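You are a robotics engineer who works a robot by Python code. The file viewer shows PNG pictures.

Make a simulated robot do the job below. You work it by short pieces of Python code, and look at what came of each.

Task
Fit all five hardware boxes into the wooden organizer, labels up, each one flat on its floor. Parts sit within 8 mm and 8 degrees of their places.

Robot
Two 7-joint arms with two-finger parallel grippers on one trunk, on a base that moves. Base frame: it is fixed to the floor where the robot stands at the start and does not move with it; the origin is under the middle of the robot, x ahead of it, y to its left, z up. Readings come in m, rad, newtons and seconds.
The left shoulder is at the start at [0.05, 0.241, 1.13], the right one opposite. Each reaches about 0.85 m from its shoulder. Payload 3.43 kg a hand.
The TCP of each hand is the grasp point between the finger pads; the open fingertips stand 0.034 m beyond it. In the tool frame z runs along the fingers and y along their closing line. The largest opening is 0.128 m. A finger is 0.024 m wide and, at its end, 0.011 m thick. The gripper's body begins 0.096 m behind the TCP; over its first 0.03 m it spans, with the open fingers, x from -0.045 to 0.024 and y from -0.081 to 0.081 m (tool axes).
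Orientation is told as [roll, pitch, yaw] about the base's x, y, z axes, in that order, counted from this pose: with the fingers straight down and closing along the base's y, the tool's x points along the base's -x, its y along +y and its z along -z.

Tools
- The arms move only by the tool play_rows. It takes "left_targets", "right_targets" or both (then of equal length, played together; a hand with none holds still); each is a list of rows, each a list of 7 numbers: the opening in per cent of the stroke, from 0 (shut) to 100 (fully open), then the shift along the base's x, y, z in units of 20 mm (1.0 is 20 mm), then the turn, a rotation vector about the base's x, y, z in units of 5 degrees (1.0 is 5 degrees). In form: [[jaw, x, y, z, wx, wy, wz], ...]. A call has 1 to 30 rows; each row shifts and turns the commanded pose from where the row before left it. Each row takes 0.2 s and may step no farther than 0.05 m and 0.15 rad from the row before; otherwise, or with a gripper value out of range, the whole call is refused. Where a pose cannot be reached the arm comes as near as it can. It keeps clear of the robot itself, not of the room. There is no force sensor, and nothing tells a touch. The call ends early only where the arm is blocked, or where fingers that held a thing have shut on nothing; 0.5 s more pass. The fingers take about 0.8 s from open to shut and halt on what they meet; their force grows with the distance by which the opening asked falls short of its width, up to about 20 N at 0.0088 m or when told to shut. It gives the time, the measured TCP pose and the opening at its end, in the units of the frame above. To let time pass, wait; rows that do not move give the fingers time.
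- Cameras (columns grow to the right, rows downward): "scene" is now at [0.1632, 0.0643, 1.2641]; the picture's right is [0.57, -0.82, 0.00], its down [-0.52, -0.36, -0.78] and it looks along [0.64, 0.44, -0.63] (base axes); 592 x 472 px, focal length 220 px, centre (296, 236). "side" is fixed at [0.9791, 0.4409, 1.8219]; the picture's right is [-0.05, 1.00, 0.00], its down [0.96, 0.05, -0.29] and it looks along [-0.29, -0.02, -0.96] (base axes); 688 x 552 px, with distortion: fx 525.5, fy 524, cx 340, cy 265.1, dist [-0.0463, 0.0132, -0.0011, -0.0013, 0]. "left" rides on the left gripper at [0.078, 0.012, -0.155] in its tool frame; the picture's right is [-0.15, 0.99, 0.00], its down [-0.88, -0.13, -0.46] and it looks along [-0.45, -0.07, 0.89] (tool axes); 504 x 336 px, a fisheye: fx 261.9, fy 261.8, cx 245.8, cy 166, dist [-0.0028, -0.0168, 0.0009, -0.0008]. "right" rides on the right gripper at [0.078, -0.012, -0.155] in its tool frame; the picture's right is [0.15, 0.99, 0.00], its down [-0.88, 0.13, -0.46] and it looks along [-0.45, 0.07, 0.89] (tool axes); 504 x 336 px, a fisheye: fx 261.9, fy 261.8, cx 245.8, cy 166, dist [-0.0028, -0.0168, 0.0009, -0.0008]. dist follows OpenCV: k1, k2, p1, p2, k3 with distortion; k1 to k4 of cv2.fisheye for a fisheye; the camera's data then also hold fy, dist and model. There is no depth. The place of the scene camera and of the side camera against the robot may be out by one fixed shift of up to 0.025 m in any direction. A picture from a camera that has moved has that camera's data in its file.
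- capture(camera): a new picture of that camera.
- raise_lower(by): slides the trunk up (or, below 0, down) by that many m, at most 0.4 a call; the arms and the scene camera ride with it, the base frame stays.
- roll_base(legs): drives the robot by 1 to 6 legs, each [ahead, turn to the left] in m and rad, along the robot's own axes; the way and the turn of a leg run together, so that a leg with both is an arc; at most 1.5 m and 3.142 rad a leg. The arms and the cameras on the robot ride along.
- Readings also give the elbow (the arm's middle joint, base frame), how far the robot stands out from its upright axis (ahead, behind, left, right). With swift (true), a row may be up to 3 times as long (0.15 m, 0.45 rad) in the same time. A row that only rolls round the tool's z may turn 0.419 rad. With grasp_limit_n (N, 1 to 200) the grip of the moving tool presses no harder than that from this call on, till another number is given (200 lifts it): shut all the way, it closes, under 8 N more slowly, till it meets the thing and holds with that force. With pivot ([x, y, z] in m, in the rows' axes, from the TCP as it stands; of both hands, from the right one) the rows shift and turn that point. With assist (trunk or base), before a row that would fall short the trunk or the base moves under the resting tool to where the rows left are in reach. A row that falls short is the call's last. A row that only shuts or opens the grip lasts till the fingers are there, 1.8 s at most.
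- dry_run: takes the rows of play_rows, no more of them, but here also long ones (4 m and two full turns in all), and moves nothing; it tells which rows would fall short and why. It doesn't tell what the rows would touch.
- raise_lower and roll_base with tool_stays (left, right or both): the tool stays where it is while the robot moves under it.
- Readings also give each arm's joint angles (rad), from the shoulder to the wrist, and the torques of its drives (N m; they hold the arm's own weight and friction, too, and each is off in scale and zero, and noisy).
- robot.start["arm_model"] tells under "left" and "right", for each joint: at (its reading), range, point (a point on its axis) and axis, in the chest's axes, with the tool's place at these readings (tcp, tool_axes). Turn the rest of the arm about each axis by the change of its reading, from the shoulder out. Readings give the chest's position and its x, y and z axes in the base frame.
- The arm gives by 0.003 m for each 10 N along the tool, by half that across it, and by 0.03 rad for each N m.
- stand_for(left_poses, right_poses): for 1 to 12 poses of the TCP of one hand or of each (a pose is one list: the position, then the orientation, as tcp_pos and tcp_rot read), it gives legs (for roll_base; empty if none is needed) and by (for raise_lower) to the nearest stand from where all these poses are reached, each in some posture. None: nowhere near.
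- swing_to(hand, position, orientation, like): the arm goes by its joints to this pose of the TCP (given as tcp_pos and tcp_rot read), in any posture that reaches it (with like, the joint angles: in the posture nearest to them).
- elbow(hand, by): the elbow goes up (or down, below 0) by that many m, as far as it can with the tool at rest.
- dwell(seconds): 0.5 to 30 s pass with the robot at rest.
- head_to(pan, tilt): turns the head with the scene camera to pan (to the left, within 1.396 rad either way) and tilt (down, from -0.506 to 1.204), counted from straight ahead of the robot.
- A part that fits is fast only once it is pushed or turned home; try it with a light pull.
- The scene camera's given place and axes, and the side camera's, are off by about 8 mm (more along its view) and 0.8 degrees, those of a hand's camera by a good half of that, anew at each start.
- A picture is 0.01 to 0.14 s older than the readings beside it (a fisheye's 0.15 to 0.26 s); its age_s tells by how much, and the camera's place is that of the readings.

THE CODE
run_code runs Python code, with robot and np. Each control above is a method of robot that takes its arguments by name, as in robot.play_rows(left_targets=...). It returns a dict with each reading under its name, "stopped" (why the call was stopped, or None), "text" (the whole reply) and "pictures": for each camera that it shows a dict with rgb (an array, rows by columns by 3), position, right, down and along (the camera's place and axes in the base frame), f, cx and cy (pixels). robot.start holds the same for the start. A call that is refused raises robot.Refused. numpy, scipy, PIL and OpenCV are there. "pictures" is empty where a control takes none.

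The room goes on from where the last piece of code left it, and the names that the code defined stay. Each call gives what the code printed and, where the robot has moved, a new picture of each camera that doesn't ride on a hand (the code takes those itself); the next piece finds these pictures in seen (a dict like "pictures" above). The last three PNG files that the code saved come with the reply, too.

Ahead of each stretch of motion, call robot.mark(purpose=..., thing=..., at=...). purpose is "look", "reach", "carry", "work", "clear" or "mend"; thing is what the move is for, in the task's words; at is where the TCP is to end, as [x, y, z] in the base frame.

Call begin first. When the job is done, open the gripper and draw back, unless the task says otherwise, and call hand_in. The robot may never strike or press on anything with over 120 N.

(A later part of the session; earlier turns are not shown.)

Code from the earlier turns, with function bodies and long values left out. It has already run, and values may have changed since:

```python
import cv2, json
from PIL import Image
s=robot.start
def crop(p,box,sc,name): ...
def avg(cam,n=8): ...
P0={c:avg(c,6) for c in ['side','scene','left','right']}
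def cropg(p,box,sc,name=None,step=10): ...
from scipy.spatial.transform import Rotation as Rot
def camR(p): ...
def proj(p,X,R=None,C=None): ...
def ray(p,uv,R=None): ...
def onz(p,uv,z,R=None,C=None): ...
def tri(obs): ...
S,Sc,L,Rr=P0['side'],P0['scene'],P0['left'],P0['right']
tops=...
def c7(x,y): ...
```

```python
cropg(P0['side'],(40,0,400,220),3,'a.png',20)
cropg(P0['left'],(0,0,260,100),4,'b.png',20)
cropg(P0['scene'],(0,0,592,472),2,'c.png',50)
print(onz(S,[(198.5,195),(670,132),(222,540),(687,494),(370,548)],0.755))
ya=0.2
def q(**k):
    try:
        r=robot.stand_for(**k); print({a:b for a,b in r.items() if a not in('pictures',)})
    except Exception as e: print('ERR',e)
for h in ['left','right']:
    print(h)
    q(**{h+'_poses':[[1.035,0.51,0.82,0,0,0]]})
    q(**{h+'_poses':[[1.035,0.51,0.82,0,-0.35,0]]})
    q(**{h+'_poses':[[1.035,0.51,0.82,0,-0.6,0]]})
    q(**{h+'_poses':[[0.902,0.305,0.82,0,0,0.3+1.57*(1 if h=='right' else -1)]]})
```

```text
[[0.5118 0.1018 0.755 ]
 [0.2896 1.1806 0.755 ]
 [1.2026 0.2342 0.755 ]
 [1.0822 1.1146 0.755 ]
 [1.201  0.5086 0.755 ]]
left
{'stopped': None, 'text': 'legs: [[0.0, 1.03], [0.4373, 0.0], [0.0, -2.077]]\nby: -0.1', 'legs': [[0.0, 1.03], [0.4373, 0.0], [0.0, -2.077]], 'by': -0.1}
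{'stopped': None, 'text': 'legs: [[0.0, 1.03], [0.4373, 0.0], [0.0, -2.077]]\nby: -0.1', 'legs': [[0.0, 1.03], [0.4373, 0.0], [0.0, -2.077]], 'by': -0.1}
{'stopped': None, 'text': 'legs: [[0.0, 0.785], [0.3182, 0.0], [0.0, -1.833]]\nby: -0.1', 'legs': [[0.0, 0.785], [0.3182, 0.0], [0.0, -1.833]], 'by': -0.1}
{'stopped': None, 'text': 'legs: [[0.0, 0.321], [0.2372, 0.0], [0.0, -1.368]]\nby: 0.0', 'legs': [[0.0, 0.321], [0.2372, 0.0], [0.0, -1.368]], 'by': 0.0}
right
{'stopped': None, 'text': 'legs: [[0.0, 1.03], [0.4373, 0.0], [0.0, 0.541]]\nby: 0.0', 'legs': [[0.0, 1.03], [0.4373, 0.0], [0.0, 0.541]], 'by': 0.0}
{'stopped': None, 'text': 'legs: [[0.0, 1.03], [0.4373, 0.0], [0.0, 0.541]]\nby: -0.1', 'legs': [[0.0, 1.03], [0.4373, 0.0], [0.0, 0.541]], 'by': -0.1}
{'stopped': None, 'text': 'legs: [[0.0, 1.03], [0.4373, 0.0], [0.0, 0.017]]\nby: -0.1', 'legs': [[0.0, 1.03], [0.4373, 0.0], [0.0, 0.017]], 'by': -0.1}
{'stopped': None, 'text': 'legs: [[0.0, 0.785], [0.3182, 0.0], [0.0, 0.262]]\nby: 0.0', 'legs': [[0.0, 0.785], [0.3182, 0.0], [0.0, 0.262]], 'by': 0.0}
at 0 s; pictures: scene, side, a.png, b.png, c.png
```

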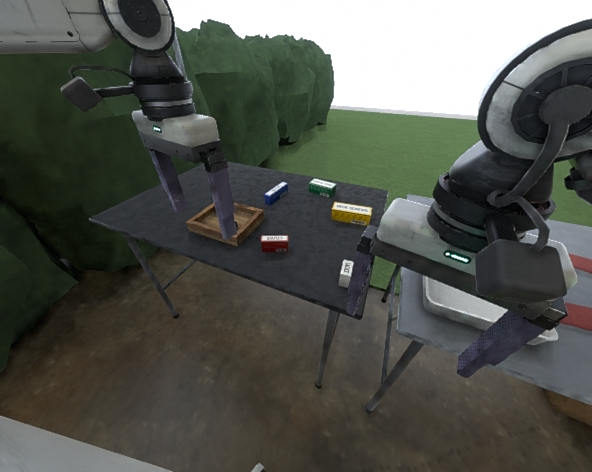

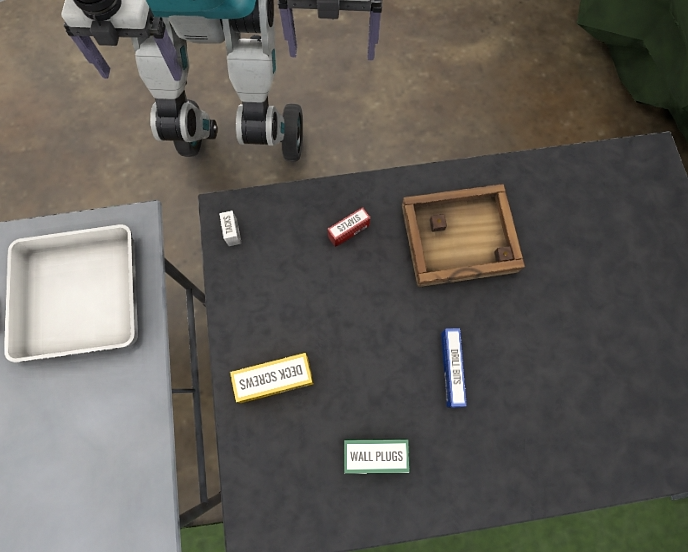

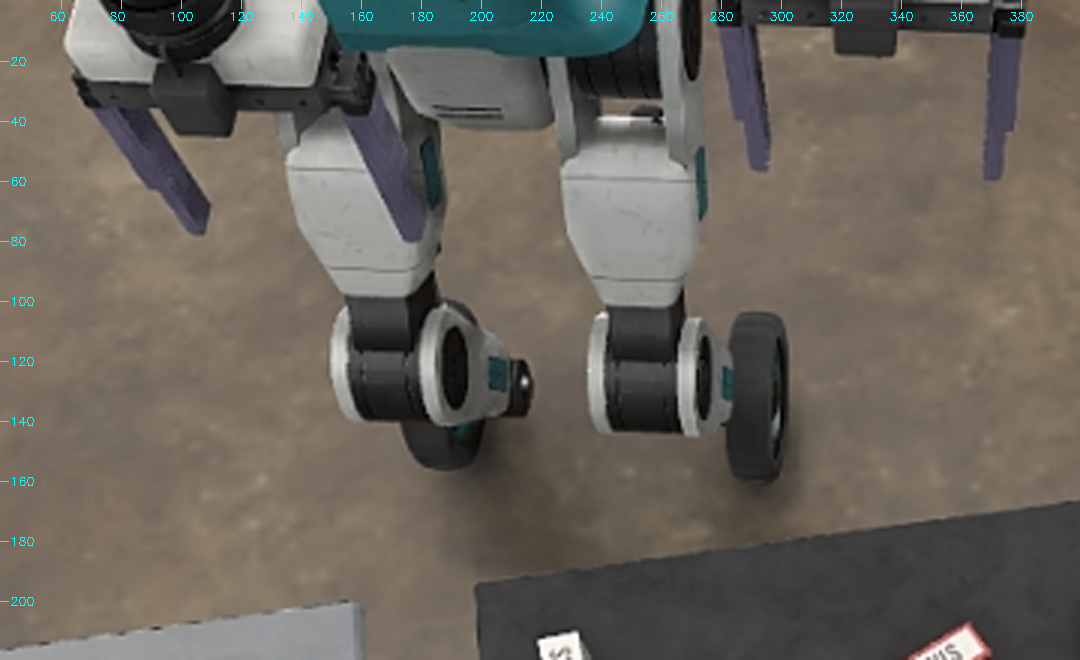

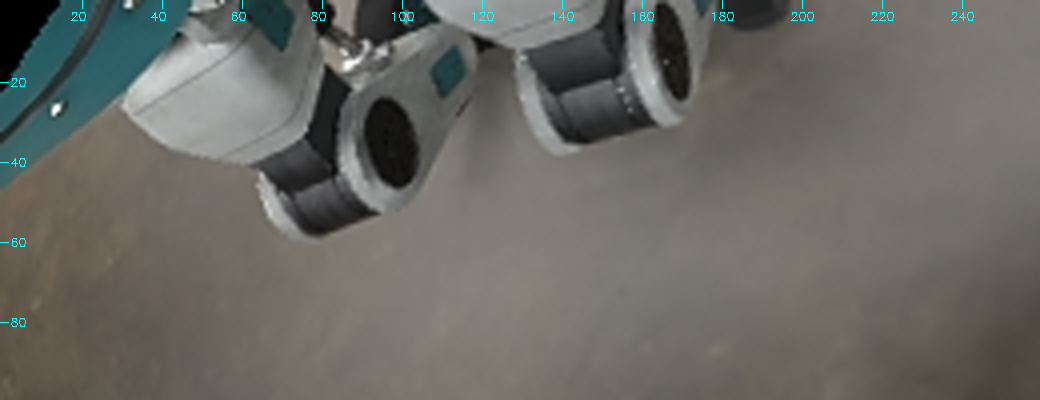

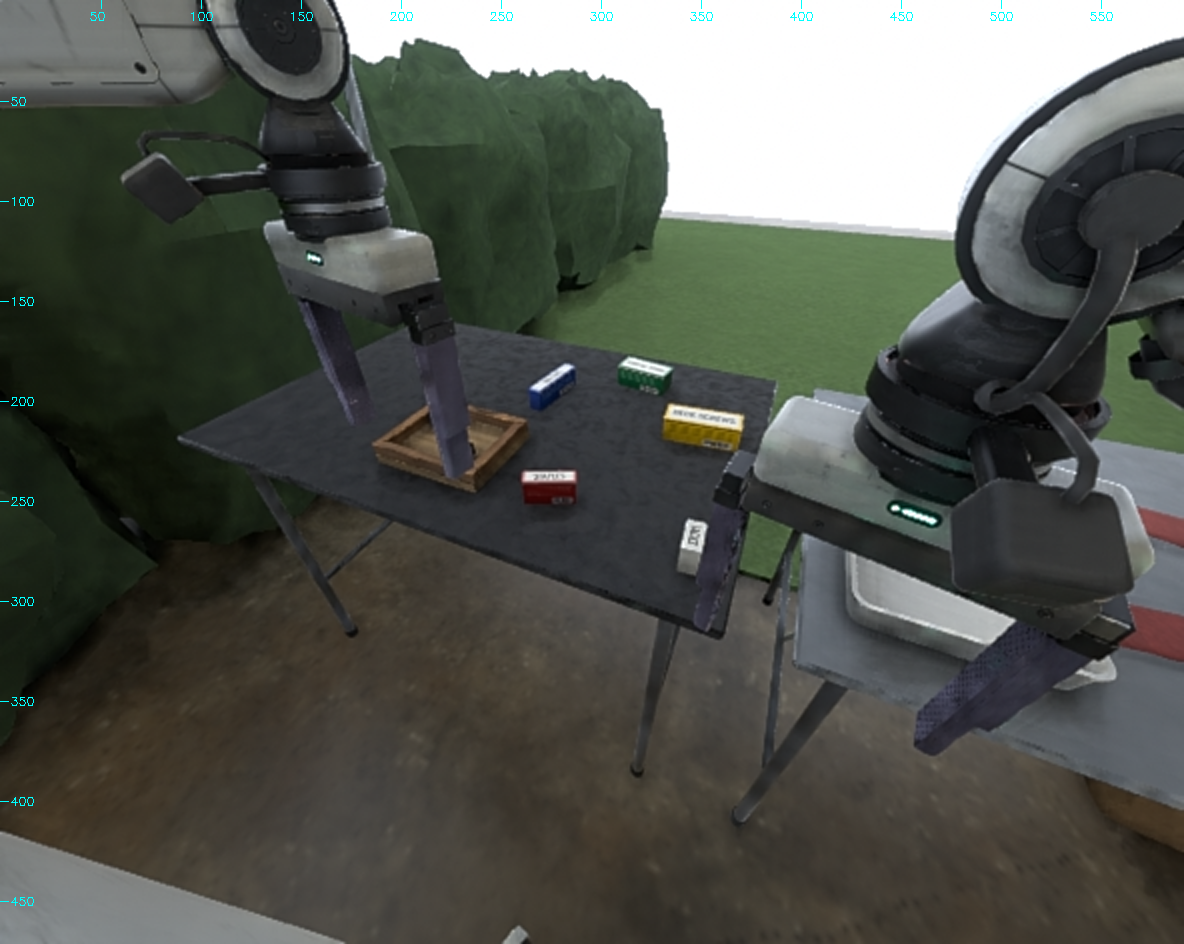

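```python
from scipy.ndimage import map_coordinates, gaussian_filter
import copy
# ---- model: flat dict of parameters
M={'zt':0.755}
for k,v in tops.items():
    X=onz(S,v,0.803); e=[X[1]-X[0]+X[2]-X[3],X[3]-X[0]+X[2]-X[1]]; e.sort(key=lambda a:-np.linalg.norm(a))
    M[k+'.x'],M[k+'.y']=X.mean(0)[:2]; M[k+'.a']=np.arctan2(e[0][1],e[0][0]); M[k+'.L']=np.linalg.norm(e[0])/2; M[k+'.W']=np.linalg.norm(e[1])/2; M[k+'.H']=0.048
X=onz(S,[c7(236,273),c7(828,190),c7(940,660),c7(326,750)],0.79)
M.update({'o.x':X.mean(0)[0],'o.y':X.mean(0)[1],'o.a':0.197,'o.V':0.153,'o.U':0.185,'o.t':0.018,'o.h':0.036,'o.f':0.008,'o.p':0.026,'o.ph':0.034,
 'p1.v':-0.03,'p1.u':-0.045,'p2.v':0.06,'p2.u':0.075})
for c in ['side','scene','left','right']:
    for i in range(6): M[f'{c}.{i}']=0.
def Rz(a): return Rot.from_euler('z',a).as_matrix()
def campose(M,V):
    p=V['p']; c=V['cam']; R=camR(p); d=np.array([M[f'{c}.{i}'] for i in range(6)])
    C=p['position']+R@d[:3]; R=R@Rot.from_rotvec(d[3:]).as_matrix()
    if V['id']+'.0' in M:
        e=np.array([M[f"{V['id']}.{i}"] for i in range(6)]); Q=Rot.from_rotvec(e[3:]).as_matrix()
        t=V.get('tcp',C); C=t+Q@(C-t)+e[:3]; R=Q@R
    return R,C
def solids(M,V):
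    # name -> (centre, R, half)
    out={}
    Ro=Rz(M['o.a']); o=np.array([M['o.x'],M['o.y'],M['zt']])
    for k,st in V['state'].items():
        h=np.array([M[k+'.L'],M[k+'.W'],M[k+'.H']])/2
        if st=='table': out[k]=(np.array([M[k+'.x'],M[k+'.y'],M['zt']+h[2]]),Rz(M[k+'.a']),h)
        elif st.startswith('in'): out[k]=(o+Ro@np.array([M[f'{k}.{st}.v'],M[f'{k}.{st}.u'],M['o.f']+h[2]]),Ro@Rz(M[f'{k}.{st}.a']),h)
        elif st.startswith('hand'):
            T=V['R'].copy(); t=V['tcp'].copy()
            if V['id']+'.0' in M:
                e=np.array([M[f"{V['id']}.{i}"] for i in range(6)]); T=Rot.from_rotvec(e[3:]).as_matrix()@T; t=t+e[:3]
            g=np.array([M[f'{k}.{st}.{i}'] for i in range(6)])
            out[k]=(t+T@g[:3],T@Rot.from_euler('zyx',g[3:][::-1]).as_matrix(),h)
    v,u,t,h=M['o.V']/2,M['o.U']/2,M['o.t'],M['o.h']
    out['w0']=(o+Ro@[-v-t/2,0,h/2],Ro,np.array([t/2,u+t,h/2])); out['w1']=(o+Ro@[v+t/2,0,h/2],Ro,np.array([t/2,u+t,h/2]))
    out['w2']=(o+Ro@[0,-u-t/2,h/2],Ro,np.array([v,t/2,h/2])); out['w3']=(o+Ro@[0,u+t/2,h/2],Ro,np.array([v,t/2,h/2]))
    out['fl']=(o+Ro@[0,0,M['o.f']/2],Ro,np.array([v,u,M['o.f']/2]))
    for k in['p1','p2']:
        hh=(M['o.ph']-M['o.f'])/2
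        out[k]=(o+Ro@[M[k+'.v'],M[k+'.u'],M['o.f']+hh],Ro,np.array([M['o.p']/2,M['o.p']/2,hh]))
    return out
SQ=np.array([[-1,-1],[1,-1],[1,1],[-1,1]])
def edges(M,V,so=None):
    so=so or solids(M,V); E={}
    def add(k,c,R,h):
        T=c+(np.c_[SQ,np.ones(4)]*h)@R.T; B=c+(np.c_[SQ,-np.ones(4)]*h)@R.T
        for i in range(4):
            E[k,'t',i]=(T[i],T[(i+1)%4]); E[k,'b',i]=(B[i],B[(i+1)%4]); E[k,'v',i]=(B[i],T[i])
    for k,s_ in so.items():
        if k in('w0','w1','w2','w3','fl'): continue
        add(k,*s_)
    Ro=Rz(M['o.a']); o=np.array([M['o.x'],M['o.y'],M['zt']]); v,u,t,h,f=M['o.V']/2,M['o.U']/2,M['o.t'],M['o.h'],M['o.f']
    add('oo',o+[0,0,h/2],Ro,np.array([v+t,u+t,h/2])); add('oi',o+[0,0,(h+f)/2],Ro,np.array([v,u,(h-f)/2]))
    return E
def visible(X,C,so,eps=0.0003):
    ok=np.ones(len(X),bool)
    for c,R,h in so.values():
        a=(X-c)@R; d=(C-X)@R; d=np.where(abs(d)<1e-9,1e-9,d); hh=h-eps
        t1=(-hh-a)/d; t2=(hh-a)/d; lo=np.minimum(t1,t2).max(1); hi=np.maximum(t1,t2).min(1)
        ok&=~((hi>lo)&(hi>0)&(lo<1))
    return ok
def overlay(M,V,box,sc,name,pts=False):
    c=cropg(V['p'],box,sc,None,20); R,C=campose(M,V); so=solids(M,V)
    for k,(a,b) in edges(M,V,so).items():
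        n=int(np.clip(np.linalg.norm(np.diff(proj(V['p'],[a,b],R,C),axis=0))*sc/6,3,300))
        X=a+np.linspace(0,1,n)[:,None]*(b-a); ok=visible(X,C,so); uv=(proj(V['p'],X,R,C)+.5-box[:2])*sc
        for q_ in uv[ok]: cv2.circle(c,(int(q_[0]),int(q_[1])),1,(255,0,255),-1)
    if pts:
        for k,(s_,uv,n) in V.get('meas',{}).items():
            for q_ in (uv+.5-box[:2])*sc: cv2.circle(c,(int(q_[0]),int(q_[1])),1,(0,255,0),-1)
    if name: Image.fromarray(c).save(name)
    return c
def measure(M,V,rng=2.5,sp=2.0,thr=5):
    p=V['p']; R,C=campose(M,V); so=solids(M,V); im=p.get('f32',p['rgb'].astype(float)); H,W=im.shape[:2]
    E=edges(M,V,so); smp={}
    for k,(a,b) in E.items():
        ln=np.linalg.norm(np.diff(proj(p,[a,b],R,C),axis=0)); n=int(min(ln,600)/0.7)+2
        s_=np.linspace(0,1,n); X=a+s_[:,None]*(b-a); ok=visible(X,C,so)&(((X-C)@R)[:,2]>0.01)
        uv=proj(p,X,R,C); t=np.gradient(uv,axis=0); t/=np.linalg.norm(t,axis=1,keepdims=True)+1e-12
        ok&=(uv[:,0]>4)&(uv[:,0]<W-5)&(uv[:,1]>4)&(uv[:,1]<H-5)
        if ok.any(): smp[k]=(s_[ok],uv[ok],t[ok],ln)
    from scipy.spatial import cKDTree
    meas={}
    for k,(s_,uv,t,ln) in smp.items():
        if k[0] in V.get('skip',()) or k[:2] in V.get('skip',()) or k in V.get('skip',()): continue
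        st=max(1,int(sp/0.7)); s_,uv,t=s_[::st],uv[::st],t[::st]
        oth=np.vstack([v[1] for kk,v in smp.items() if kk!=k]); ok=cKDTree(oth).query(uv)[0]>2.6
        if 'mask' in V: ok&=V['mask'][np.round(uv[:,1]).astype(int),np.round(uv[:,0]).astype(int)]==0
        s_,uv,t=s_[ok],uv[ok],t[ok]
        if len(s_)==0: continue
        nn=np.c_[-t[:,1],t[:,0]]; d=np.arange(-rng-1,rng+1.01,0.125)
        prof=0
        for w in(-1,-.5,0,.5,1):
            Q=uv[:,None,:]+d[None,:,None]*nn[:,None,:]+w*t[:,None,:]
            prof=prof+np.stack([map_coordinates(im[...,c],[Q[...,1],Q[...,0]],order=1,mode='nearest') for c in range(3)],-1)/5
        prof=gaussian_filter(prof,(0,3,0),mode='nearest')
        g=np.linalg.norm(prof[:,8:]-prof[:,:-8],axis=2); dd=d[4:-4]
        pk=np.zeros_like(g,bool); pk[:,1:-1]=(g[:,1:-1]>=g[:,2:])&(g[:,1:-1]>g[:,:-2])
        sc=np.where(pk&(abs(dd)<=rng)&(g>thr),np.sqrt(g)*np.exp(-dd**2/(2*(0.6*rng)**2)),0); j=sc.argmax(1); ok=sc.max(1)>0
        if ok.sum()>=1: meas[k]=(s_[ok],(uv+dd[j][:,None]*nn)[ok],nn[ok])
    V['meas']=meas
def resid(M,V,split=False):
    R,C=campose(M,V); E=edges(M,V); ms=V.get('meas',{}); out=[]
    if ms:
        X=np.vstack([E[k][0]+m[0][:,None]*(E[k][1]-E[k][0]) for k,m in ms.items()]); uv=np.vstack([m[1] for m in ms.values()]); nn=np.vstack([m[2] for m in ms.values()])
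        r=((proj(V['p'],X,R,C)-uv)*nn).sum(1)
        if split: return dict(zip(ms,np.split(r,np.cumsum([len(m[0]) for m in ms.values()])[:-1])))
        w=np.concatenate([np.full(len(m[0]),1/np.sqrt(0.3**2+len(m[0])*0.25**2)) for m in ms.values()])
        r=np.sign(r)*0.6*np.sqrt(np.log1p((r/0.6)**2))
        out.append(r*w*V.get('w',1))
    for k,uv in V.get('pts',[]):
        out.append((proj(V['p'],E[k][0],R,C)[0]-uv)/V.get('ps',0.7))
    return np.concatenate(out) if out else np.zeros(0)
def fit(M,views,free,prior,it=8,extra=None):
    M=dict(M)
    def pri(M):
        r=[(M[k]-prior[k][0])/prior[k][1] for k in free if k in prior]
        return np.array(r+(extra(M) if extra else []))
    ids={V['id'] for V in views}
    for _ in range(it):
        r0=[resid(M,V) for V in views]+[pri(M)]; J=[]
        for k in free:
            M2=dict(M); M2[k]+=1e-6; pre=k.split('.')[0]
            col=[np.zeros(len(r)) if ((pre in ids and pre!=V['id']) or (pre in('side','scene','left','right') and pre!=V['cam'])) else (resid(M2,V)-r)/1e-6 for V,r in zip(views,r0)]
            J.append(np.concatenate(col+[(pri(M2)-r0[-1])/1e-6]))
        J=np.array(J).T; r=np.concatenate(r0); A=J.T@J+np.eye(len(free))*100
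        dx=-np.linalg.solve(A,J.T@r); st=1
        for _2 in range(6):
            M2=dict(M)
            for k,d in zip(free,dx): M2[k]+=d*st
            r2=np.concatenate([resid(M2,V) for V in views]+[pri(M2)])
            if r2@r2<r@r: M=M2;break
            st/=2
        if r@r-r2@r2<0.02: break
    return M,dict(zip(free,np.sqrt(np.diag(np.linalg.inv(A))))),r2@r2
BOX=['yellow','blue','green','red','white']
state={k:'table' for k in BOX}
V0={c:{'id':'v0'+c,'cam':c,'p':P0[c],'state':dict(state)} for c in P0}
def autopts(M,V,lst):
    R,C=campose(M,V); E=edges(M,V); V['pts']=[]
    for name,tb,uvs in lst:
        for uv in uvs:
            d=[np.linalg.norm(proj(V['p'],E[name,tb,i][0],R,C)[0]-V.get('off',0)-uv) for i in range(4)]; V['pts'].append(((name,tb,int(np.argmin(d))),np.array(uv,float)))
autopts(M,V0['side'],[(k,'t',v) for k,v in tops.items()]+[('oi','t',[c7(236,273),c7(828,190),c7(940,660),c7(326,750)]),('oo','t',[c7(165,228),c7(866,133),c7(1016,712),c7(277,822)]),('oo','b',[c7(266,852)]),('white','b',[(229,245.7),(241,243.3)]),('red','b',[(335,246.3)])])
autopts(M,V0['scene'],[('red','t',[(260.2,240.5),(287.7,240.3),(260.5,234.7),(287.7,234.5)]),('red','b',[(261.5,251.3),(287.5,251.5)]),('white','t',[(339.3,273.3),(343,258.5)]),('white','b',[(338,285)]),('oo','t',[(186,222),(263,209.5),(236.5,237)]),('oo','b',[(237,246),(264,217)]),('yellow','t',[(331.3,208.3),(333.5,201),(371.5,206.5),(370.5,214.3)]),('yellow','b',[(330.8,218.7)]),('green','t',[(308.5,183),(313.5,177.5),(336,182.7),(332,188)]),('green','b',[(308.7,191.7),(330.5,197)]),('blue','t',[(263.8,194),(287.5,182.3)]),('blue','b',[(270,205)])])
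autopts(M,V0['left'],[('red','t',[(296,193.5),(262.2,220.5),(271.5,228),(304.7,202.7)]),('red','b',[(292.5,182.5)]),('white','t',[(154,222),(165,218.5),(179,238),(168,241.5)]),('white','b',[(169.5,205),(183,223.5)]),('oo','t',[(429.5,143)])])
autopts(M,V0['right'],[('red','t',[(426,216.5)]),('red','b',[(418.5,205.8)]),('white','t',[(302.7,221.3),(317.3,219.8)]),('white','b',[(311.8,205),(298.3,207)]),('oo','t',[(499.5,197.5),(476.5,247),(429.5,262.5)]),('oo','b',[(446,198.5),(493,189.5)])])
prior={}
for c,sp,sr in[('side',0.015,0.012),('scene',0.015,0.012),('left',0.004,0.007),('right',0.004,0.007)]:
    for i in range(6): prior[f'{c}.{i}']=(0,sp if i<3 else sr)
free=[k for k in M if k not in('o.f','o.p','o.ph','p1.v','p1.u','p2.v','p2.u')]
M1,sd,c_=fit(M,list(V0.values()),free,prior)
def show(M,sd,keys=None):
    g={}
    for k in (keys or sd): g.setdefault(k.split('.')[0],[]).append(f"{k.split('.',1)[-1]}={M[k]*1000:.1f}±{sd.get(k,0)*1000:.1f}")
    for a,b in g.items(): print(a,' '.join(b))
show(M1,sd); print(c_)
for c in V0: print(c,np.round(resid(M1,V0[c])*.7,1))
overlay(M1,V0['side'],(380,165,550,305),6,'a.png'); overlay(M1,V0['right'],(380,170,504,270),8,'b.png'); overlay(M1,V0['scene'],(180,170,400,325),5,'c.png');
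```

```text
zt zt=756.8±6.8
white x=604.6±5.0 y=179.6±3.4 a=272.9±14.0 L=58.7±1.1 W=27.9±0.8 H=47.9±1.3
red x=588.7±4.9 y=429.5±4.3 a=2207.7±11.1 L=88.1±1.3 W=29.0±1.0 H=45.5±1.3
yellow x=911.6±7.9 y=297.7±4.2 a=1872.8±9.2 L=149.3±2.2 W=60.0±1.5 H=48.0±2.3
green x=1043.6±9.5 y=502.7±5.6 a=1636.7±10.3 L=119.0±1.9 W=58.7±1.4 H=46.3±2.7
blue x=872.7±7.8 y=647.8±6.7 a=76.3±9.9 L=149.5±2.3 W=29.1±1.3 H=46.5±2.9
o x=593.3±5.2 y=666.9±6.7 a=199.1±5.6 V=151.1±2.2 U=182.3±2.6 t=17.6±0.7 h=40.5±1.5
side 0=3.7±7.9 1=3.3±9.4 2=1.0±9.6 3=-5.4±7.5 4=-11.1±6.7 5=2.9±4.8
scene 0=9.8±5.2 1=2.6±5.0 2=1.8±4.5 3=3.1±5.0 4=4.8±5.8 5=-6.6±4.6
left 0=-0.2±3.5 1=-1.7±3.3 2=0.8±3.2 3=3.0±5.7 4=0.7±5.3 5=-4.1±4.5
right 0=0.3±3.5 1=1.4±3.3 2=-1.3±3.3 3=-0.1±5.5 4=-5.5±4.7 5=4.0±4.2
54.62296922970108
side [ 0.4 -0.2  0.  -0.1  0.2 -0.1  0.2  0.2 -0.3  0.4 -0.3 -0.2  0.   0.  -0.1  0.4  0.2 -0.2  0.2  0.  -0.3 -0.4 -0.1  0.5 -0.2  0.2 -0.2 -0.3  0.2 -0.   0.2
 -0.1 -0.1  0.1 -0.  -0.1 -0.   0.   0.1 -0.  -0.3  0.1 -0.5  0.3  0.4  0.3  0.6  0.2  0.1  0.1  0.2 -0.1 -0.  -0.2  0.6 -0.5 -0.4  0.1 -0.8 -0.1  0.  -0.4
  0.  -0.1]
scene [-0.   0.5 -0.2  0.3  0.5  0.7 -0.2  0.5 -0.   0.1  0.2 -0.6  0.3 -0.4  0.2  0.1 -0.6 -0.9 -0.5 -0.3  0.5  0.2 -1.  -0.1  0.5  0.   0.4  1.2  0.2 -0.2  0.5
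 -0.2 -0.2  0.2  0.1  0.3 -0.6 -0.5  0.1 -0.9  0.7  0.2  0.6  0.6 -0.5  0.1 -0.5 -0.8 -0.   0.1 -0.1 -0.2  0.1  0.2 -0.1 -0.1]
left [-0.1  0.8  0.  -0.4  0.2 -0.4  0.2  0.2 -0.2 -0.3 -0.1 -0.  -0.8 -0.1 -0.1 -0.1  0.7 -0.4  0.1  0.2  0.   0.7 -0.  -0.2]
right [ 1.7  0.7 -0.1 -0.1 -0.3  0.5 -0.1 -0.   0.2 -0.2 -0.  -0.4  0.3 -0.2 -0.1  0.  -0.3 -0.3 -0.4 -0.2 -1.   0.4]
at 0 s; pictures: a.png, b.png, c.png
```

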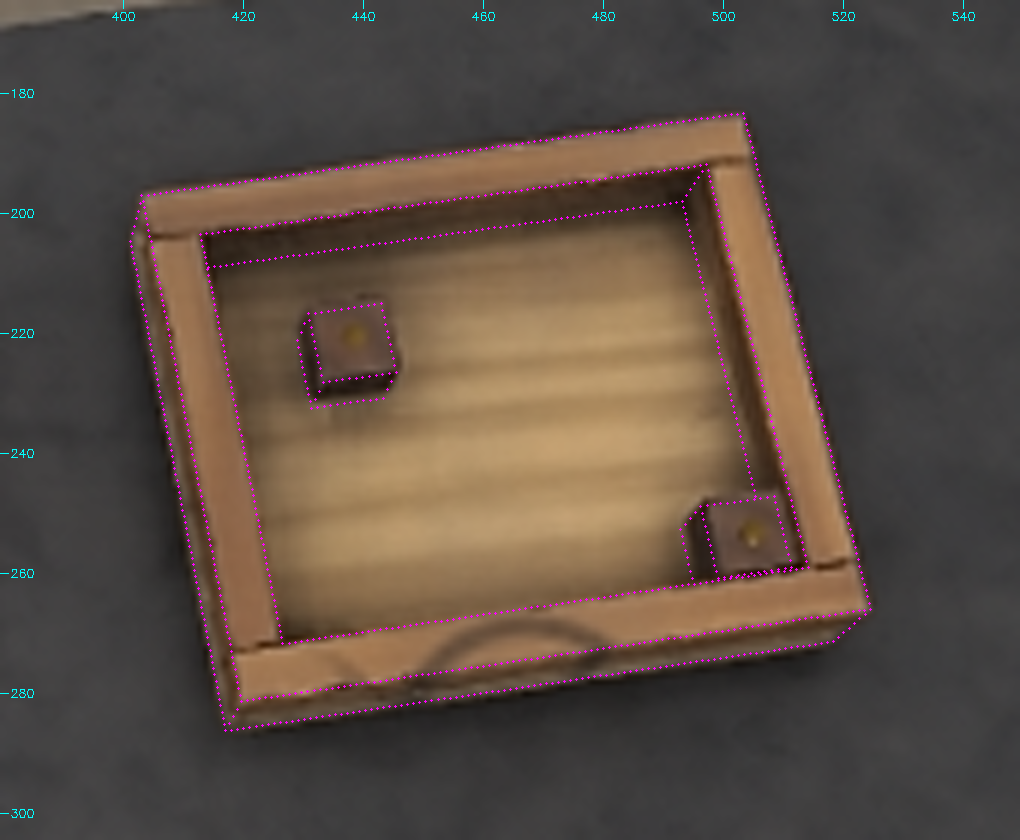

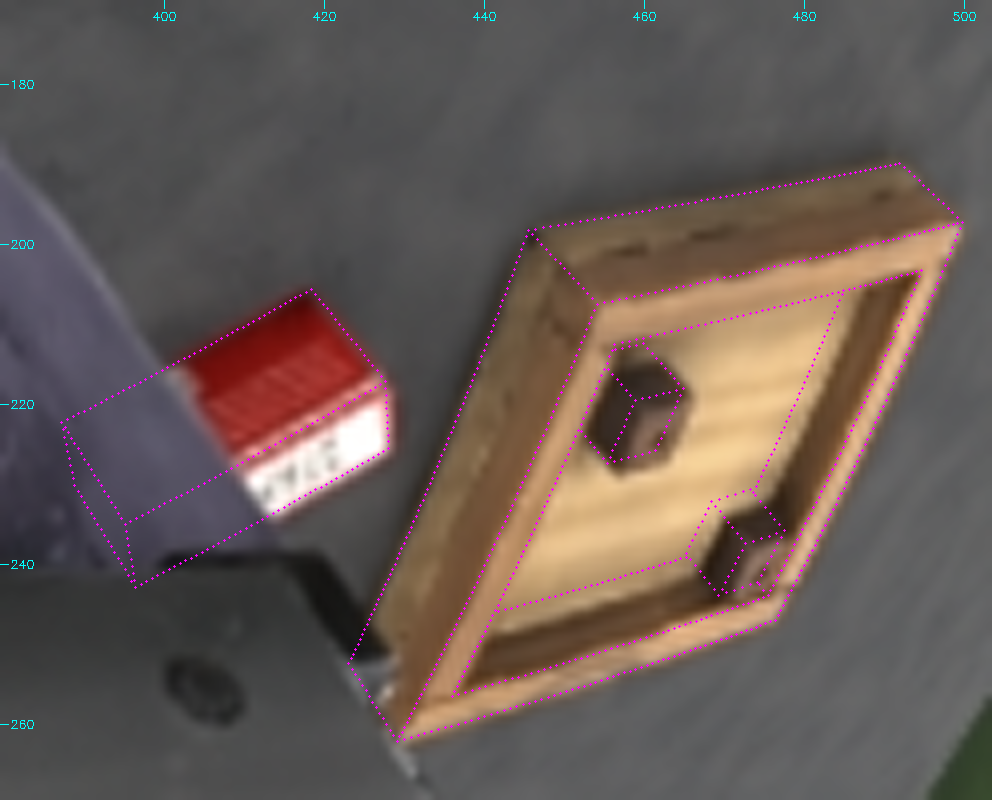

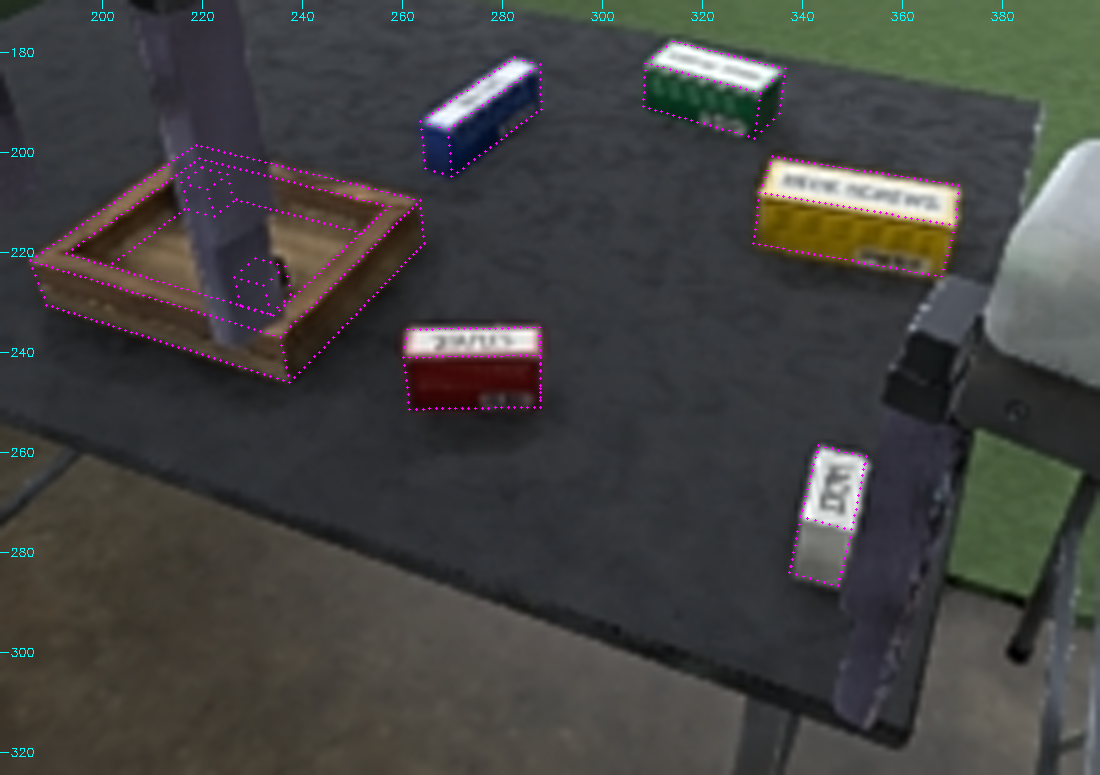

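```python
M=dict(M1); M['o.f']=0.018; M['o.ph']=0.040
AM=s['arm_model']
def rodr(a,t):
    K=np.array([[0,-a[2],a[1]],[a[2],0,-a[0]],[-a[1],a[0],0]]); return np.eye(3)+np.sin(t)*K+(1-np.cos(t))*K@K
AMn={h:{k:np.array(v,float) for k,v in AM[h].items()} for h in AM}
for h in AMn: AMn[h]['axis']/=np.linalg.norm(AMn[h]['axis'],axis=1,keepdims=True)
def fk(h,q_):
    a=AMn[h]; R=np.eye(3); t=np.zeros(3); ax=[];pt=[]
    for i in range(7):
        ax.append(R@a['axis'][i]); pt.append(R@a['point'][i]+t)
        Q=rodr(a['axis'][i],q_[i]-a['at'][i]); t=t+R@(a['point'][i]-Q@a['point'][i]); R=R@Q
    return R@a['tcp']+t,R@a['tool_axes'].T,np.array(ax),np.array(pt)
R0=np.diag([-1.,1,-1])
def toolR(rpy): return Rot.from_euler('xyz',rpy).as_matrix()@R0
def ik(h,p,R,q0,n=60,mg=0.05):
    q_=np.array(q0,float); lo,hi=AMn[h]['range'].T
    for _ in range(n):
        t,T,ax,pt=fk(h,q_); e=np.r_[p-t,0.3*Rot.from_matrix(R@T.T).as_rotvec()]
        if np.linalg.norm(e)<3e-4: break
        J=np.r_[np.cross(ax,t-pt).T,0.3*ax.T]
        w=np.ones(7)
        for _2 in range(2):
            Jw=J*w; dq=w*(Jw.T@np.linalg.solve(Jw@Jw.T+2e-4*np.eye(6),e))
            w=np.where(((q_<=lo+mg+1e-6)&(dq<0))|((q_>=hi-mg-1e-6)&(dq>0)),0,w)
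        dq*=min(1,0.4/(abs(dq).max()+1e-9)); q_=np.clip(q_+dq,lo+mg,hi-mg)
    return q_,np.linalg.norm(e)
def ikw(h,stand,pose,q0):
    x,y,a,z=stand; return ik(h,Rz(-a)@(np.array(pose[:3])-[x,y,z]),Rz(-a)@toolR(pose[3:]),q0)
Rs,Cs=campose(M,V0['side'])
print(onz(S,[(198.5,195),(670,132)],M['zt'],Rs,Cs))
Rc,Cc=campose(M,V0['scene'])
print('feet',onz(Sc,[(176,317),(318.5,387),(369,411)],0,Rc,Cc),'hedge',onz(Sc,[(78,282),(0,370),(135,268)],0,Rc,Cc),onz(S,[(578,25),(610,70),(650,103)],0.2,Rs,Cs))
zg=0.82
poses={'Y':[0.912,0.298,zg,0,0,1.873],'B':[0.873,0.648,zg,0,0,0.076],'G':[1.044,0.503,zg,0,0,0.066],'Gx':[1.044,0.503,zg,0,0,1.637],'R':[0.589,0.43,zg,0,0,2.208],'R2':[0.589,0.43,zg,0,0,2.208-np.pi],'W':[0.605,0.18,zg,0,0,0.273],'O0':[0.593,0.667,zg+.02,0,0,0.2],'O90':[0.593,0.667,zg+.02,0,0,1.77]}
for st in [(0.24,0.40,1.047,1.13),(0.24,0.42,0.9,1.08),(0.23,0.48,0.9,1.13),(0.22,0.55,0.9,1.13),(0.22,0.55,1.05,1.13),(0.21,0.60,1.0,1.10)]:
    print(st,'v',st[0]*.979+st[1]*.204-0.53,'sh',np.array(st[:2])+(Rz(st[2])@[0.05,-0.241,0])[:2])
    for k,p_ in poses.items():
        q_,e=ikw('right',st,p_,AM['right']['at']); print('  ',k,np.round(q_,2),round(e,4),np.round(fk('right',q_)[3][3],2))
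q(right_poses=[poses[k] for k in['Y','B','G','O0','O90']])
q(right_poses=[poses[k] for k in['Y','B','G','O0','O90','R2','W']])
q(right_poses=[poses[k] for k in['Y','B','G','O0','O90','R','W']])
```

```text
[[0.5221 0.0944 0.7568]
 [0.3085 1.1614 0.7568]]
feet [[ 0.3655  1.0909  0.    ]
 [ 0.5473  0.1702  0.    ]
 [ 0.5976 -0.0691  0.    ]] hedge [[ 0.1237  1.9175  0.    ]
 [-0.3249  1.5579  0.    ]
 [ 0.4249  1.725   0.    ]] [[-0.4868  1.2471  0.2   ]
 [-0.2912  1.3481  0.2   ]
 [-0.159   1.4795  0.2   ]]
(0.24, 0.4, 1.047, 1.13) v -0.21344000000000007 sh [0.4737 0.3228]
   Y [-0.73  2.45 -0.91  1.64 -2.71 -0.61 -2.25] 0.0 [ 0.21 -0.45  0.16]
   B [ 1.28  0.96 -1.35  1.24 -1.72  1.5  -1.9 ] 0.0 [ 0.24 -0.48 -0.05]
   G [ 1.33  0.96 -1.31  0.47 -1.68  1.47 -2.66] 0.0002 [ 0.24 -0.48 -0.04]
   Gx [ 2.08  1.31 -2.52  1.66 -1.89  1.05 -2.95] 0.2922 [ 0.14 -0.54  0.03]
   R [ 1.98  1.11 -2.52  2.46 -1.83  1.15 -2.95] 0.0631 [ 0.19 -0.51  0.04]
   R2 [ 1.17  1.47 -1.58  2.46 -1.81  1.38 -0.15] 0.0539 [ 0.1  -0.55 -0.02]
   W [ 0.42  2.52 -2.01  2.46 -1.54  0.15 -2.75] 0.0267 [-0.06 -0.44  0.22]
   O0 [ 1.32  0.77 -1.45  1.98 -1.76  1.59 -1.1 ] 0.0 [ 0.28 -0.44 -0.06]
   O90 [ 1.3   0.77 -1.42  1.98 -1.77  1.61 -2.68] 0.0001 [ 0.28 -0.44 -0.06]
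(0.24, 0.42, 0.9, 1.08) v -0.20936000000000005 sh [0.4599 0.3094]
   Y [-0.71  2.52 -0.81  1.54 -2.81 -0.75 -2.19] 0.0263 [ 0.22 -0.43  0.18]
   B [ 1.4   0.76 -1.35  1.14 -1.72  1.62 -1.96] 0.0001 [ 0.28 -0.44 -0.04]
   G [ 1.5   0.64 -1.31  0.13 -1.8   1.54 -2.82] 0.0036 [ 0.31 -0.41 -0.01]
   Gx [ 2.36  1.2  -2.12  1.69 -1.8   1.04 -2.95] 0.47 [ 0.15 -0.52  0.08]
   R [ 2.21  0.81 -2.52  2.46 -1.56  1.07 -2.95] 0.071 [ 0.24 -0.46  0.12]
   R2 [ 1.33  1.34 -1.44  2.46 -1.6   1.57 -0.18] 0.0493 [ 0.14 -0.54 -0.02]
   W [ 0.19  2.52 -1.65  2.46 -1.19  0.18 -2.95] 0.1176 [ 0.   -0.44  0.23]
   O0 [ 1.42  0.62 -1.41  1.92 -1.66  1.69 -1.15] 0.0001 [ 0.31 -0.4  -0.04]
   O90 [ 1.39  0.61 -1.37  1.92 -1.68  1.71 -2.72] 0.0 [ 0.31 -0.4  -0.04]
(0.23, 0.48, 0.9, 1.13) v -0.20691000000000004 sh [0.4499 0.3694]
   Y [-0.79  2.43 -0.82  1.5  -2.81 -0.67 -2.26] 0.0 [ 0.22 -0.46  0.15]
   B [ 1.29  0.94 -1.36  1.29 -1.73  1.51 -1.98] 0.0002 [ 0.24 -0.48 -0.05]
   G [ 1.39  0.74 -1.32  0.13 -1.72  1.46 -2.92] 0.0017 [ 0.29 -0.43 -0.04]
   Gx [ 2.3   1.1  -2.52  1.63 -1.81  0.8  -2.95] 0.1884 [ 0.17 -0.51  0.09]
   R [ 1.89  1.05 -2.52  2.46 -1.93  1.16 -2.95] 0.0906 [ 0.21 -0.5   0.04]
   R2 [ 1.14  1.64 -1.59  2.46 -1.79  1.3  -0.47] 0.0581 [ 0.05 -0.55  0.  ]
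   W [ 0.38  2.52 -1.9   2.41 -1.41  0.18 -2.94] 0.0002 [-0.05 -0.44  0.22]
   O0 [ 1.3   0.81 -1.46  2.11 -1.77  1.6  -1.15] 0.0 [ 0.27 -0.45 -0.06]
   O90 [ 1.28  0.81 -1.43  2.11 -1.78  1.61 -2.72] 0.0001 [ 0.27 -0.45 -0.06]
(0.22, 0.55, 0.9, 1.13) v -0.20242000000000004 sh [0.4399 0.4394]
   Y [-0.89  2.36 -0.98  1.37 -2.55 -0.8  -2.53] 0.0001 [ 0.22 -0.47  0.12]
   B [ 1.24  1.14 -1.35  1.43 -1.69  1.48 -2.03] 0.0 [ 0.19 -0.51 -0.04]
   G [ 1.37  0.93 -1.41  0.29 -1.61  1.45 -2.95] 0.0021 [ 0.25 -0.48 -0.04]
   Gx [ 2.39  1.12 -2.52  1.59 -1.77  0.82 -2.95] 0.2267 [ 0.16 -0.51  0.1 ]
   R [ 1.68  1.2  -2.52  2.46 -2.15  1.24 -2.95] 0.1332 [ 0.17 -0.53 -0.  ]
   R2 [ 1.1   2.05 -1.69  2.46 -1.74  1.09 -0.9 ] 0.0599 [-0.06 -0.52  0.06]
   W [ 0.54  2.52 -2.03  2.28 -1.52  0.25 -2.95] 0.0287 [-0.08 -0.44  0.2 ]
   O0 [ 1.25  1.05 -1.43  2.32 -1.78  1.58 -1.18] 0.0003 [ 0.21 -0.5  -0.05]
   O90 [ 1.22  1.04 -1.4   2.32 -1.79  1.59 -2.75] 0.0 [ 0.21 -0.5  -0.06]
(0.22, 0.55, 1.05, 1.13) v -0.20242000000000004 sh [0.4539 0.4735]
   Y [-0.84  2.23 -1.22  1.38 -2.37 -0.86 -2.71] 0.0001 [ 0.19 -0.5   0.11]
   B [ 1.17  1.41 -1.34  1.57 -1.63  1.4  -2.01] 0.0 [ 0.11 -0.54 -0.02]
   G [ 1.24  1.27 -1.37  0.59 -1.53  1.43 -2.86] 0.0001 [ 0.15 -0.53 -0.03]
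   Gx [-0.49  2.36 -0.6   1.44 -1.76  0.03 -2.77] 0.3366 [ 0.17 -0.47  0.18]
   R [ 1.61  1.44 -2.52  2.46 -2.29  1.21 -2.95] 0.2408 [ 0.1  -0.55 -0.01]
   R2 [ 1.09  2.37 -1.87  2.46 -1.71  0.93 -1.12] 0.0654 [-0.14 -0.47  0.09]
   W [ 0.03  2.23 -2.25  2.1  -2.   -0.54 -2.33] 0.0001 [ 0.03 -0.49  0.18]
   O0 [ 1.21  1.28 -1.42  2.45 -1.79  1.52 -1.13] 0.0 [ 0.15 -0.53 -0.04]
   O90 [ 1.16  1.28 -1.37  2.45 -1.79  1.54 -2.7 ] 0.0001 [ 0.15 -0.53 -0.04]
(0.21, 0.6, 1.0, 1.1) v -0.20201000000000002 sh [0.4398 0.5119]
   Y [-0.64  2.18 -1.27  1.24 -2.65 -0.91 -2.58] 0.0 [ 0.15 -0.51  0.13]
   B [ 1.21  1.47 -1.32  1.59 -1.61  1.47 -2.1 ] 0.0001 [ 0.1  -0.55 -0.01]
   G [ 1.36  1.26 -1.41  0.52 -1.57  1.49 -2.95] 0.0049 [ 0.16 -0.53 -0.02]
   Gx [-1.1   2.26 -0.68  0.66 -2.81 -1.2  -1.76] 0.1533 [ 0.22 -0.49  0.07]
   R [ 1.47  1.45 -2.52  2.46 -2.38  1.27 -2.95] 0.1898 [ 0.1  -0.55 -0.02]
   R2 [ 0.29  2.52 -1.57  2.46 -1.08  0.33 -1.69] 0.0516 [-0.02 -0.44  0.23]
   W [-0.09  2.23 -2.22  1.96 -2.13 -0.71 -2.19] 0.0 [ 0.05 -0.5   0.18]
   O0 [ 1.25  1.4  -1.35  2.46 -1.64  1.57 -1.28] 0.017 [ 0.12 -0.54 -0.02]
   O90 [ 1.19  1.39 -1.28  2.46 -1.65  1.58 -2.85] 0.0169 [ 0.12 -0.54 -0.02]
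{'stopped': None, 'text': 'legs: None\nby: None', 'legs': None, 'by': None}
{'stopped': None, 'text': 'legs: None\nby: None', 'legs': None, 'by': None}
{'stopped': None, 'text': 'legs: None\nby: None', 'legs': None, 'by': None}
at 0 s; pictures: scene, side
```

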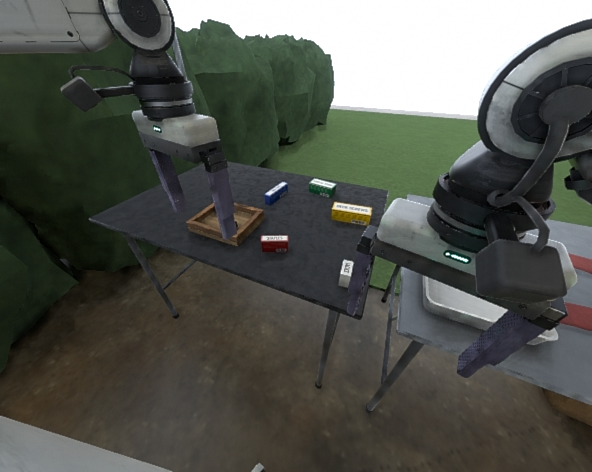

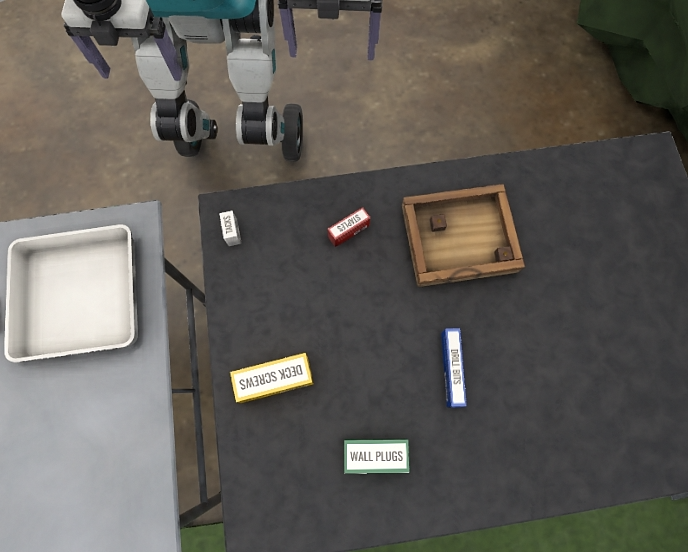

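```python
poses={'Y':[0.912,0.298,zg,0,0,1.873-np.pi],'OY':[0.605,0.685,zg+.02,0,0,-1.37],'B':[0.812,0.643,zg,0,0,0.076],'Bf':[0.934,0.653,zg,0,0,0.076],'OB':[0.667,0.605,zg+.02,0,0,1.77],'OBf':[0.667,0.605,zg+.02,0,0,-1.37],'G':[1.044,0.503,zg,0,0,0.066],'Gup':[1.044,0.503,zg+.07,0,0,0.066],'G2':[1.044,0.503,zg,0,0,0.066-np.pi],'OG':[0.543,0.687,zg+.02,0,0,0.2],'OG2':[0.543,0.687,zg+.02,0,0,0.2-np.pi]}
for ks in[['G'],['G2'],['G','OG'],['G2','OG2'],['Y','OY'],['Y','OY','Bf','OBf'],['Y','OY','B','OB'],['Y','OY','Bf','OBf','G','OG'],['Y','OY','Bf','OBf','G2','OG2']]:
    print(ks,end=' '); q(right_poses=[poses[k] for k in ks])
for st in [(0.225,0.375,1.047,1.13),(0.24,0.40,1.0,1.13),(0.24,0.41,1.04,1.13),(0.26,0.41,0.95,1.13),(0.26,0.38,1.0,1.13)]:
    print(st,'v',st[0]*.9806+st[1]*.1963-0.53,'sh',np.array(st[:2])+(Rz(st[2])@[0.05,-0.241,0])[:2])
    for k,p_ in poses.items():
        best=None
        for q7 in(-1.5,1.):
            q_,e=ikw('right',st,p_,[1.5,1.0,-1.4,1.5,-1.5,1.6,q7])
            if best is None or e<best[1]-3e-4: best=(q_,e)
        q_,e=best; print('  ',k,np.round(q_,2),round(e,4),np.round(fk('right',q_)[3][3],2))
```

```text
['G'] {'stopped': None, 'text': 'legs: [[0.0, 1.107], [0.5031, 0.0], [0.0, 0.464]]\nby: -0.1', 'legs': [[0.0, 1.107], [0.5031, 0.0], [0.0, 0.464]], 'by': -0.1}
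['G2'] {'stopped': None, 'text': 'legs: [[0.0, 1.107], [0.5031, 0.0], [0.0, 0.464]]\nby: -0.1', 'legs': [[0.0, 1.107], [0.5031, 0.0], [0.0, 0.464]], 'by': -0.1}
['G', 'OG'] {'stopped': None, 'text': 'legs: None\nby: None', 'legs': None, 'by': None}
['G2', 'OG2'] {'stopped': None, 'text': 'legs: None\nby: None', 'legs': None, 'by': None}
['Y', 'OY'] {'stopped': None, 'text': 'legs: [[0.0, 0.927], [0.375, 0.0], [0.0, 0.12]]\nby: 0.0', 'legs': [[0.0, 0.927], [0.375, 0.0], [0.0, 0.12]], 'by': 0.0}
['Y', 'OY', 'Bf', 'OBf'] {'stopped': None, 'text': 'legs: [[0.0, 1.107], [0.5031, 0.0], [0.0, 0.464]]\nby: 0.0', 'legs': [[0.0, 1.107], [0.5031, 0.0], [0.0, 0.464]], 'by': 0.0}
['Y', 'OY', 'B', 'OB'] {'stopped': None, 'text': 'legs: [[0.0, 1.03], [0.4373, 0.0], [0.0, 0.017]]\nby: 0.0', 'legs': [[0.0, 1.03], [0.4373, 0.0], [0.0, 0.017]], 'by': 0.0}
['Y', 'OY', 'Bf', 'OBf', 'G', 'OG'] {'stopped': None, 'text': 'legs: None\nby: None', 'legs': None, 'by': None}
['Y', 'OY', 'Bf', 'OBf', 'G2', 'OG2'] {'stopped': None, 'text': 'legs: None\nby: None', 'legs': None, 'by': None}
(0.225, 0.375, 1.047, 1.13) v -0.23575250000000003 sh [0.4587 0.2978]
   Y [ 1.28  1.8  -1.59  1.57 -1.5   1.27 -1.06] 0.0 [ 0.   -0.55  0.01]
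   OY [ 1.4   0.7  -1.52  1.77 -1.71  1.54  0.34] 0.0 [ 0.3  -0.43 -0.04]
   B [ 1.37  0.94 -1.5   1.36 -1.67  1.46 -1.74] 0.0002 [ 0.25 -0.48 -0.04]
   Bf [ 1.41  0.67 -1.47  0.56 -1.63  1.46 -2.29] 0.0003 [ 0.3  -0.42 -0.04]
   OB [ 1.37  1.02 -1.51  1.95 -1.7   1.51 -2.94] 0.0 [ 0.23 -0.5  -0.03]
   OBf [ 1.38  1.02 -1.51  1.95 -1.7   1.51  0.21] 0.0 [ 0.23 -0.5  -0.03]
   G [ 1.42  0.68 -1.44  0.08 -1.6   1.43 -2.89] 0.0109 [ 0.3  -0.42 -0.04]
   Gup [ 1.56  0.73 -1.45  0.08 -1.68  1.55 -2.85] 0.0072 [ 0.29 -0.43 -0.  ]
   G2 [ 1.42  0.68 -1.44  0.08 -1.6   1.43  0.25] 0.011 [ 0.3  -0.42 -0.04]
   OG [ 1.41  0.59 -1.55  1.84 -1.71  1.54 -1.05] 0.0 [ 0.32 -0.4  -0.04]
   OG2 [ 1.37  0.59 -1.49  1.84 -1.74  1.58  2.09] 0.0 [ 0.31 -0.4  -0.05]
(0.24, 0.4, 1.0, 1.13) v -0.216136 sh [0.4698 0.3119]
   Y [ 1.28  1.81 -1.59  1.63 -1.52  1.27 -1.06] 0.0 [-0.   -0.55  0.01]
   OY [ 1.4   0.68 -1.53  1.84 -1.72  1.54  0.39] 0.0 [ 0.3  -0.42 -0.04]
   B [ 1.37  0.94 -1.5   1.46 -1.68  1.46 -1.7 ] 0.0001 [ 0.24 -0.48 -0.04]
   Bf [ 1.4   0.74 -1.48  0.77 -1.64  1.46 -2.19] 0.0 [ 0.29 -0.44 -0.04]
   OB [ 1.37  1.01 -1.51  2.02 -1.72  1.52 -2.9 ] 0.0 [ 0.23 -0.49 -0.04]
   OBf [ 1.38  1.01 -1.52  2.02 -1.71  1.51  0.25] 0.0 [ 0.23 -0.49 -0.03]
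   G [ 1.39  0.81 -1.46  0.29 -1.59  1.45 -2.74] 0.0002 [ 0.27 -0.45 -0.04]
   Gup [ 1.53  0.88 -1.45  0.42 -1.67  1.58 -2.67] 0.0001 [ 0.26 -0.47 -0.01]
   G2 [ 1.4   0.81 -1.47  0.29 -1.58  1.45  0.4 ] 0.0003 [ 0.27 -0.45 -0.04]
   OG [ 1.41  0.56 -1.56  1.91 -1.72  1.54 -0.99] 0.0 [ 0.32 -0.39 -0.04]
   OG2 [ 1.36  0.55 -1.5   1.91 -1.76  1.59  2.14] 0.0001 [ 0.32 -0.39 -0.06]
(0.24, 0.41, 1.04, 1.13) v -0.21417300000000006 sh [0.4732 0.3311]
   Y [ 1.28  1.89 -1.62  1.64 -1.5   1.24 -1.1 ] 0.0 [-0.03 -0.54  0.02]
   OY [ 1.39  0.77 -1.53  1.93 -1.72  1.54  0.43] 0.0 [ 0.28 -0.44 -0.04]
   B [ 1.36  1.05 -1.5   1.54 -1.68  1.45 -1.68] 0.0002 [ 0.22 -0.5  -0.04]
   Bf [ 1.38  0.87 -1.48  0.9  -1.63  1.46 -2.15] 0.0 [ 0.26 -0.46 -0.04]
   OB [ 1.36  1.1  -1.51  2.09 -1.72  1.51 -2.88] 0.0 [ 0.2  -0.51 -0.03]
   OBf [ 1.37  1.1  -1.52  2.09 -1.72  1.5   0.26] 0.0 [ 0.2  -0.51 -0.03]
   G [ 1.37  0.99 -1.46  0.51 -1.57  1.44 -2.65] 0.0003 [ 0.23 -0.49 -0.04]
   Gup [ 1.51  1.03 -1.44  0.58 -1.66  1.59 -2.62] 0.0001 [ 0.23 -0.5  -0.01]
   G2 [ 1.37  0.99 -1.47  0.51 -1.56  1.44  0.49] 0.0001 [ 0.23 -0.49 -0.04]
   OG [ 1.41  0.64 -1.56  1.99 -1.73  1.54 -0.95] 0.0 [ 0.31 -0.41 -0.04]
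   OG2 [ 1.35  0.63 -1.5   1.99 -1.76  1.59  2.18] 0.0002 [ 0.31 -0.41 -0.06]
(0.26, 0.41, 0.95, 1.13) v -0.19456099999999998 sh [0.4851 0.3105]
   Y [ 1.27  1.79 -1.57  1.7  -1.54  1.27 -1.02] 0.0002 [ 0.   -0.55  0.01]
   OY [ 1.4   0.6  -1.54  1.86 -1.72  1.55  0.44] 0.0001 [ 0.31 -0.4  -0.04]
   B [ 1.37  0.89 -1.51  1.51 -1.69  1.47 -1.65] 0.0002 [ 0.26 -0.47 -0.04]
   Bf [ 1.4   0.73 -1.49  0.88 -1.65  1.46 -2.12] 0.0003 [ 0.29 -0.43 -0.04]
   OB [ 1.37  0.93 -1.52  2.05 -1.72  1.53 -2.84] 0.0 [ 0.25 -0.48 -0.04]
   OBf [ 1.38  0.93 -1.53  2.05 -1.72  1.53  0.3 ] 0.0 [ 0.25 -0.48 -0.04]
   G [ 1.38  0.9  -1.46  0.59 -1.6   1.45 -2.58] 0.0001 [ 0.26 -0.47 -0.04]
   Gup [ 1.52  0.93 -1.45  0.65 -1.65  1.59 -2.55] 0.0 [ 0.25 -0.48 -0.01]
   G2 [ 1.38  0.9  -1.47  0.58 -1.6   1.45  0.57] 0.0 [ 0.26 -0.47 -0.04]
   OG [ 1.42  0.47 -1.57  1.91 -1.73  1.55 -0.95] 0.0 [ 0.33 -0.36 -0.04]
   OG2 [ 1.35  0.47 -1.5   1.91 -1.76  1.61  2.18] 0.0002 [ 0.33 -0.36 -0.06]
(0.26, 0.38, 1.0, 1.13) v -0.20045000000000002 sh [0.4898 0.2919]
   Y [ 1.27  1.81 -1.58  1.72 -1.55  1.27 -0.96] 0.0002 [-0.   -0.55  0.02]
   OY [ 1.4   0.59 -1.53  1.79 -1.72  1.55  0.43] 0.0001 [ 0.31 -0.4  -0.04]
   B [ 1.37  0.88 -1.51  1.46 -1.68  1.47 -1.64] 0.0002 [ 0.26 -0.47 -0.04]
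   Bf [ 1.4   0.71 -1.48  0.8  -1.65  1.46 -2.12] 0.0 [ 0.3  -0.43 -0.04]
   OB [ 1.38  0.92 -1.52  2.   -1.72  1.53 -2.83] 0.0 [ 0.25 -0.48 -0.04]
   OBf [ 1.38  0.92 -1.52  2.   -1.72  1.52  0.31] 0.0 [ 0.25 -0.48 -0.04]
   G [ 1.38  0.9  -1.46  0.56 -1.6   1.45 -2.56] 0.0001 [ 0.25 -0.47 -0.04]
   Gup [ 1.52  0.94 -1.45  0.62 -1.65  1.59 -2.53] 0.0001 [ 0.25 -0.48 -0.01]
   G2 [ 1.38  0.9  -1.47  0.56 -1.59  1.45  0.58] 0.0001 [ 0.25 -0.47 -0.04]
   OG [ 1.42  0.47 -1.57  1.84 -1.72  1.54 -0.97] 0.0 [ 0.33 -0.36 -0.04]
   OG2 [ 1.36  0.46 -1.5   1.84 -1.76  1.6   2.16] 0.0001 [ 0.33 -0.36 -0.06]
at 0 s; pictures: scene, side
```

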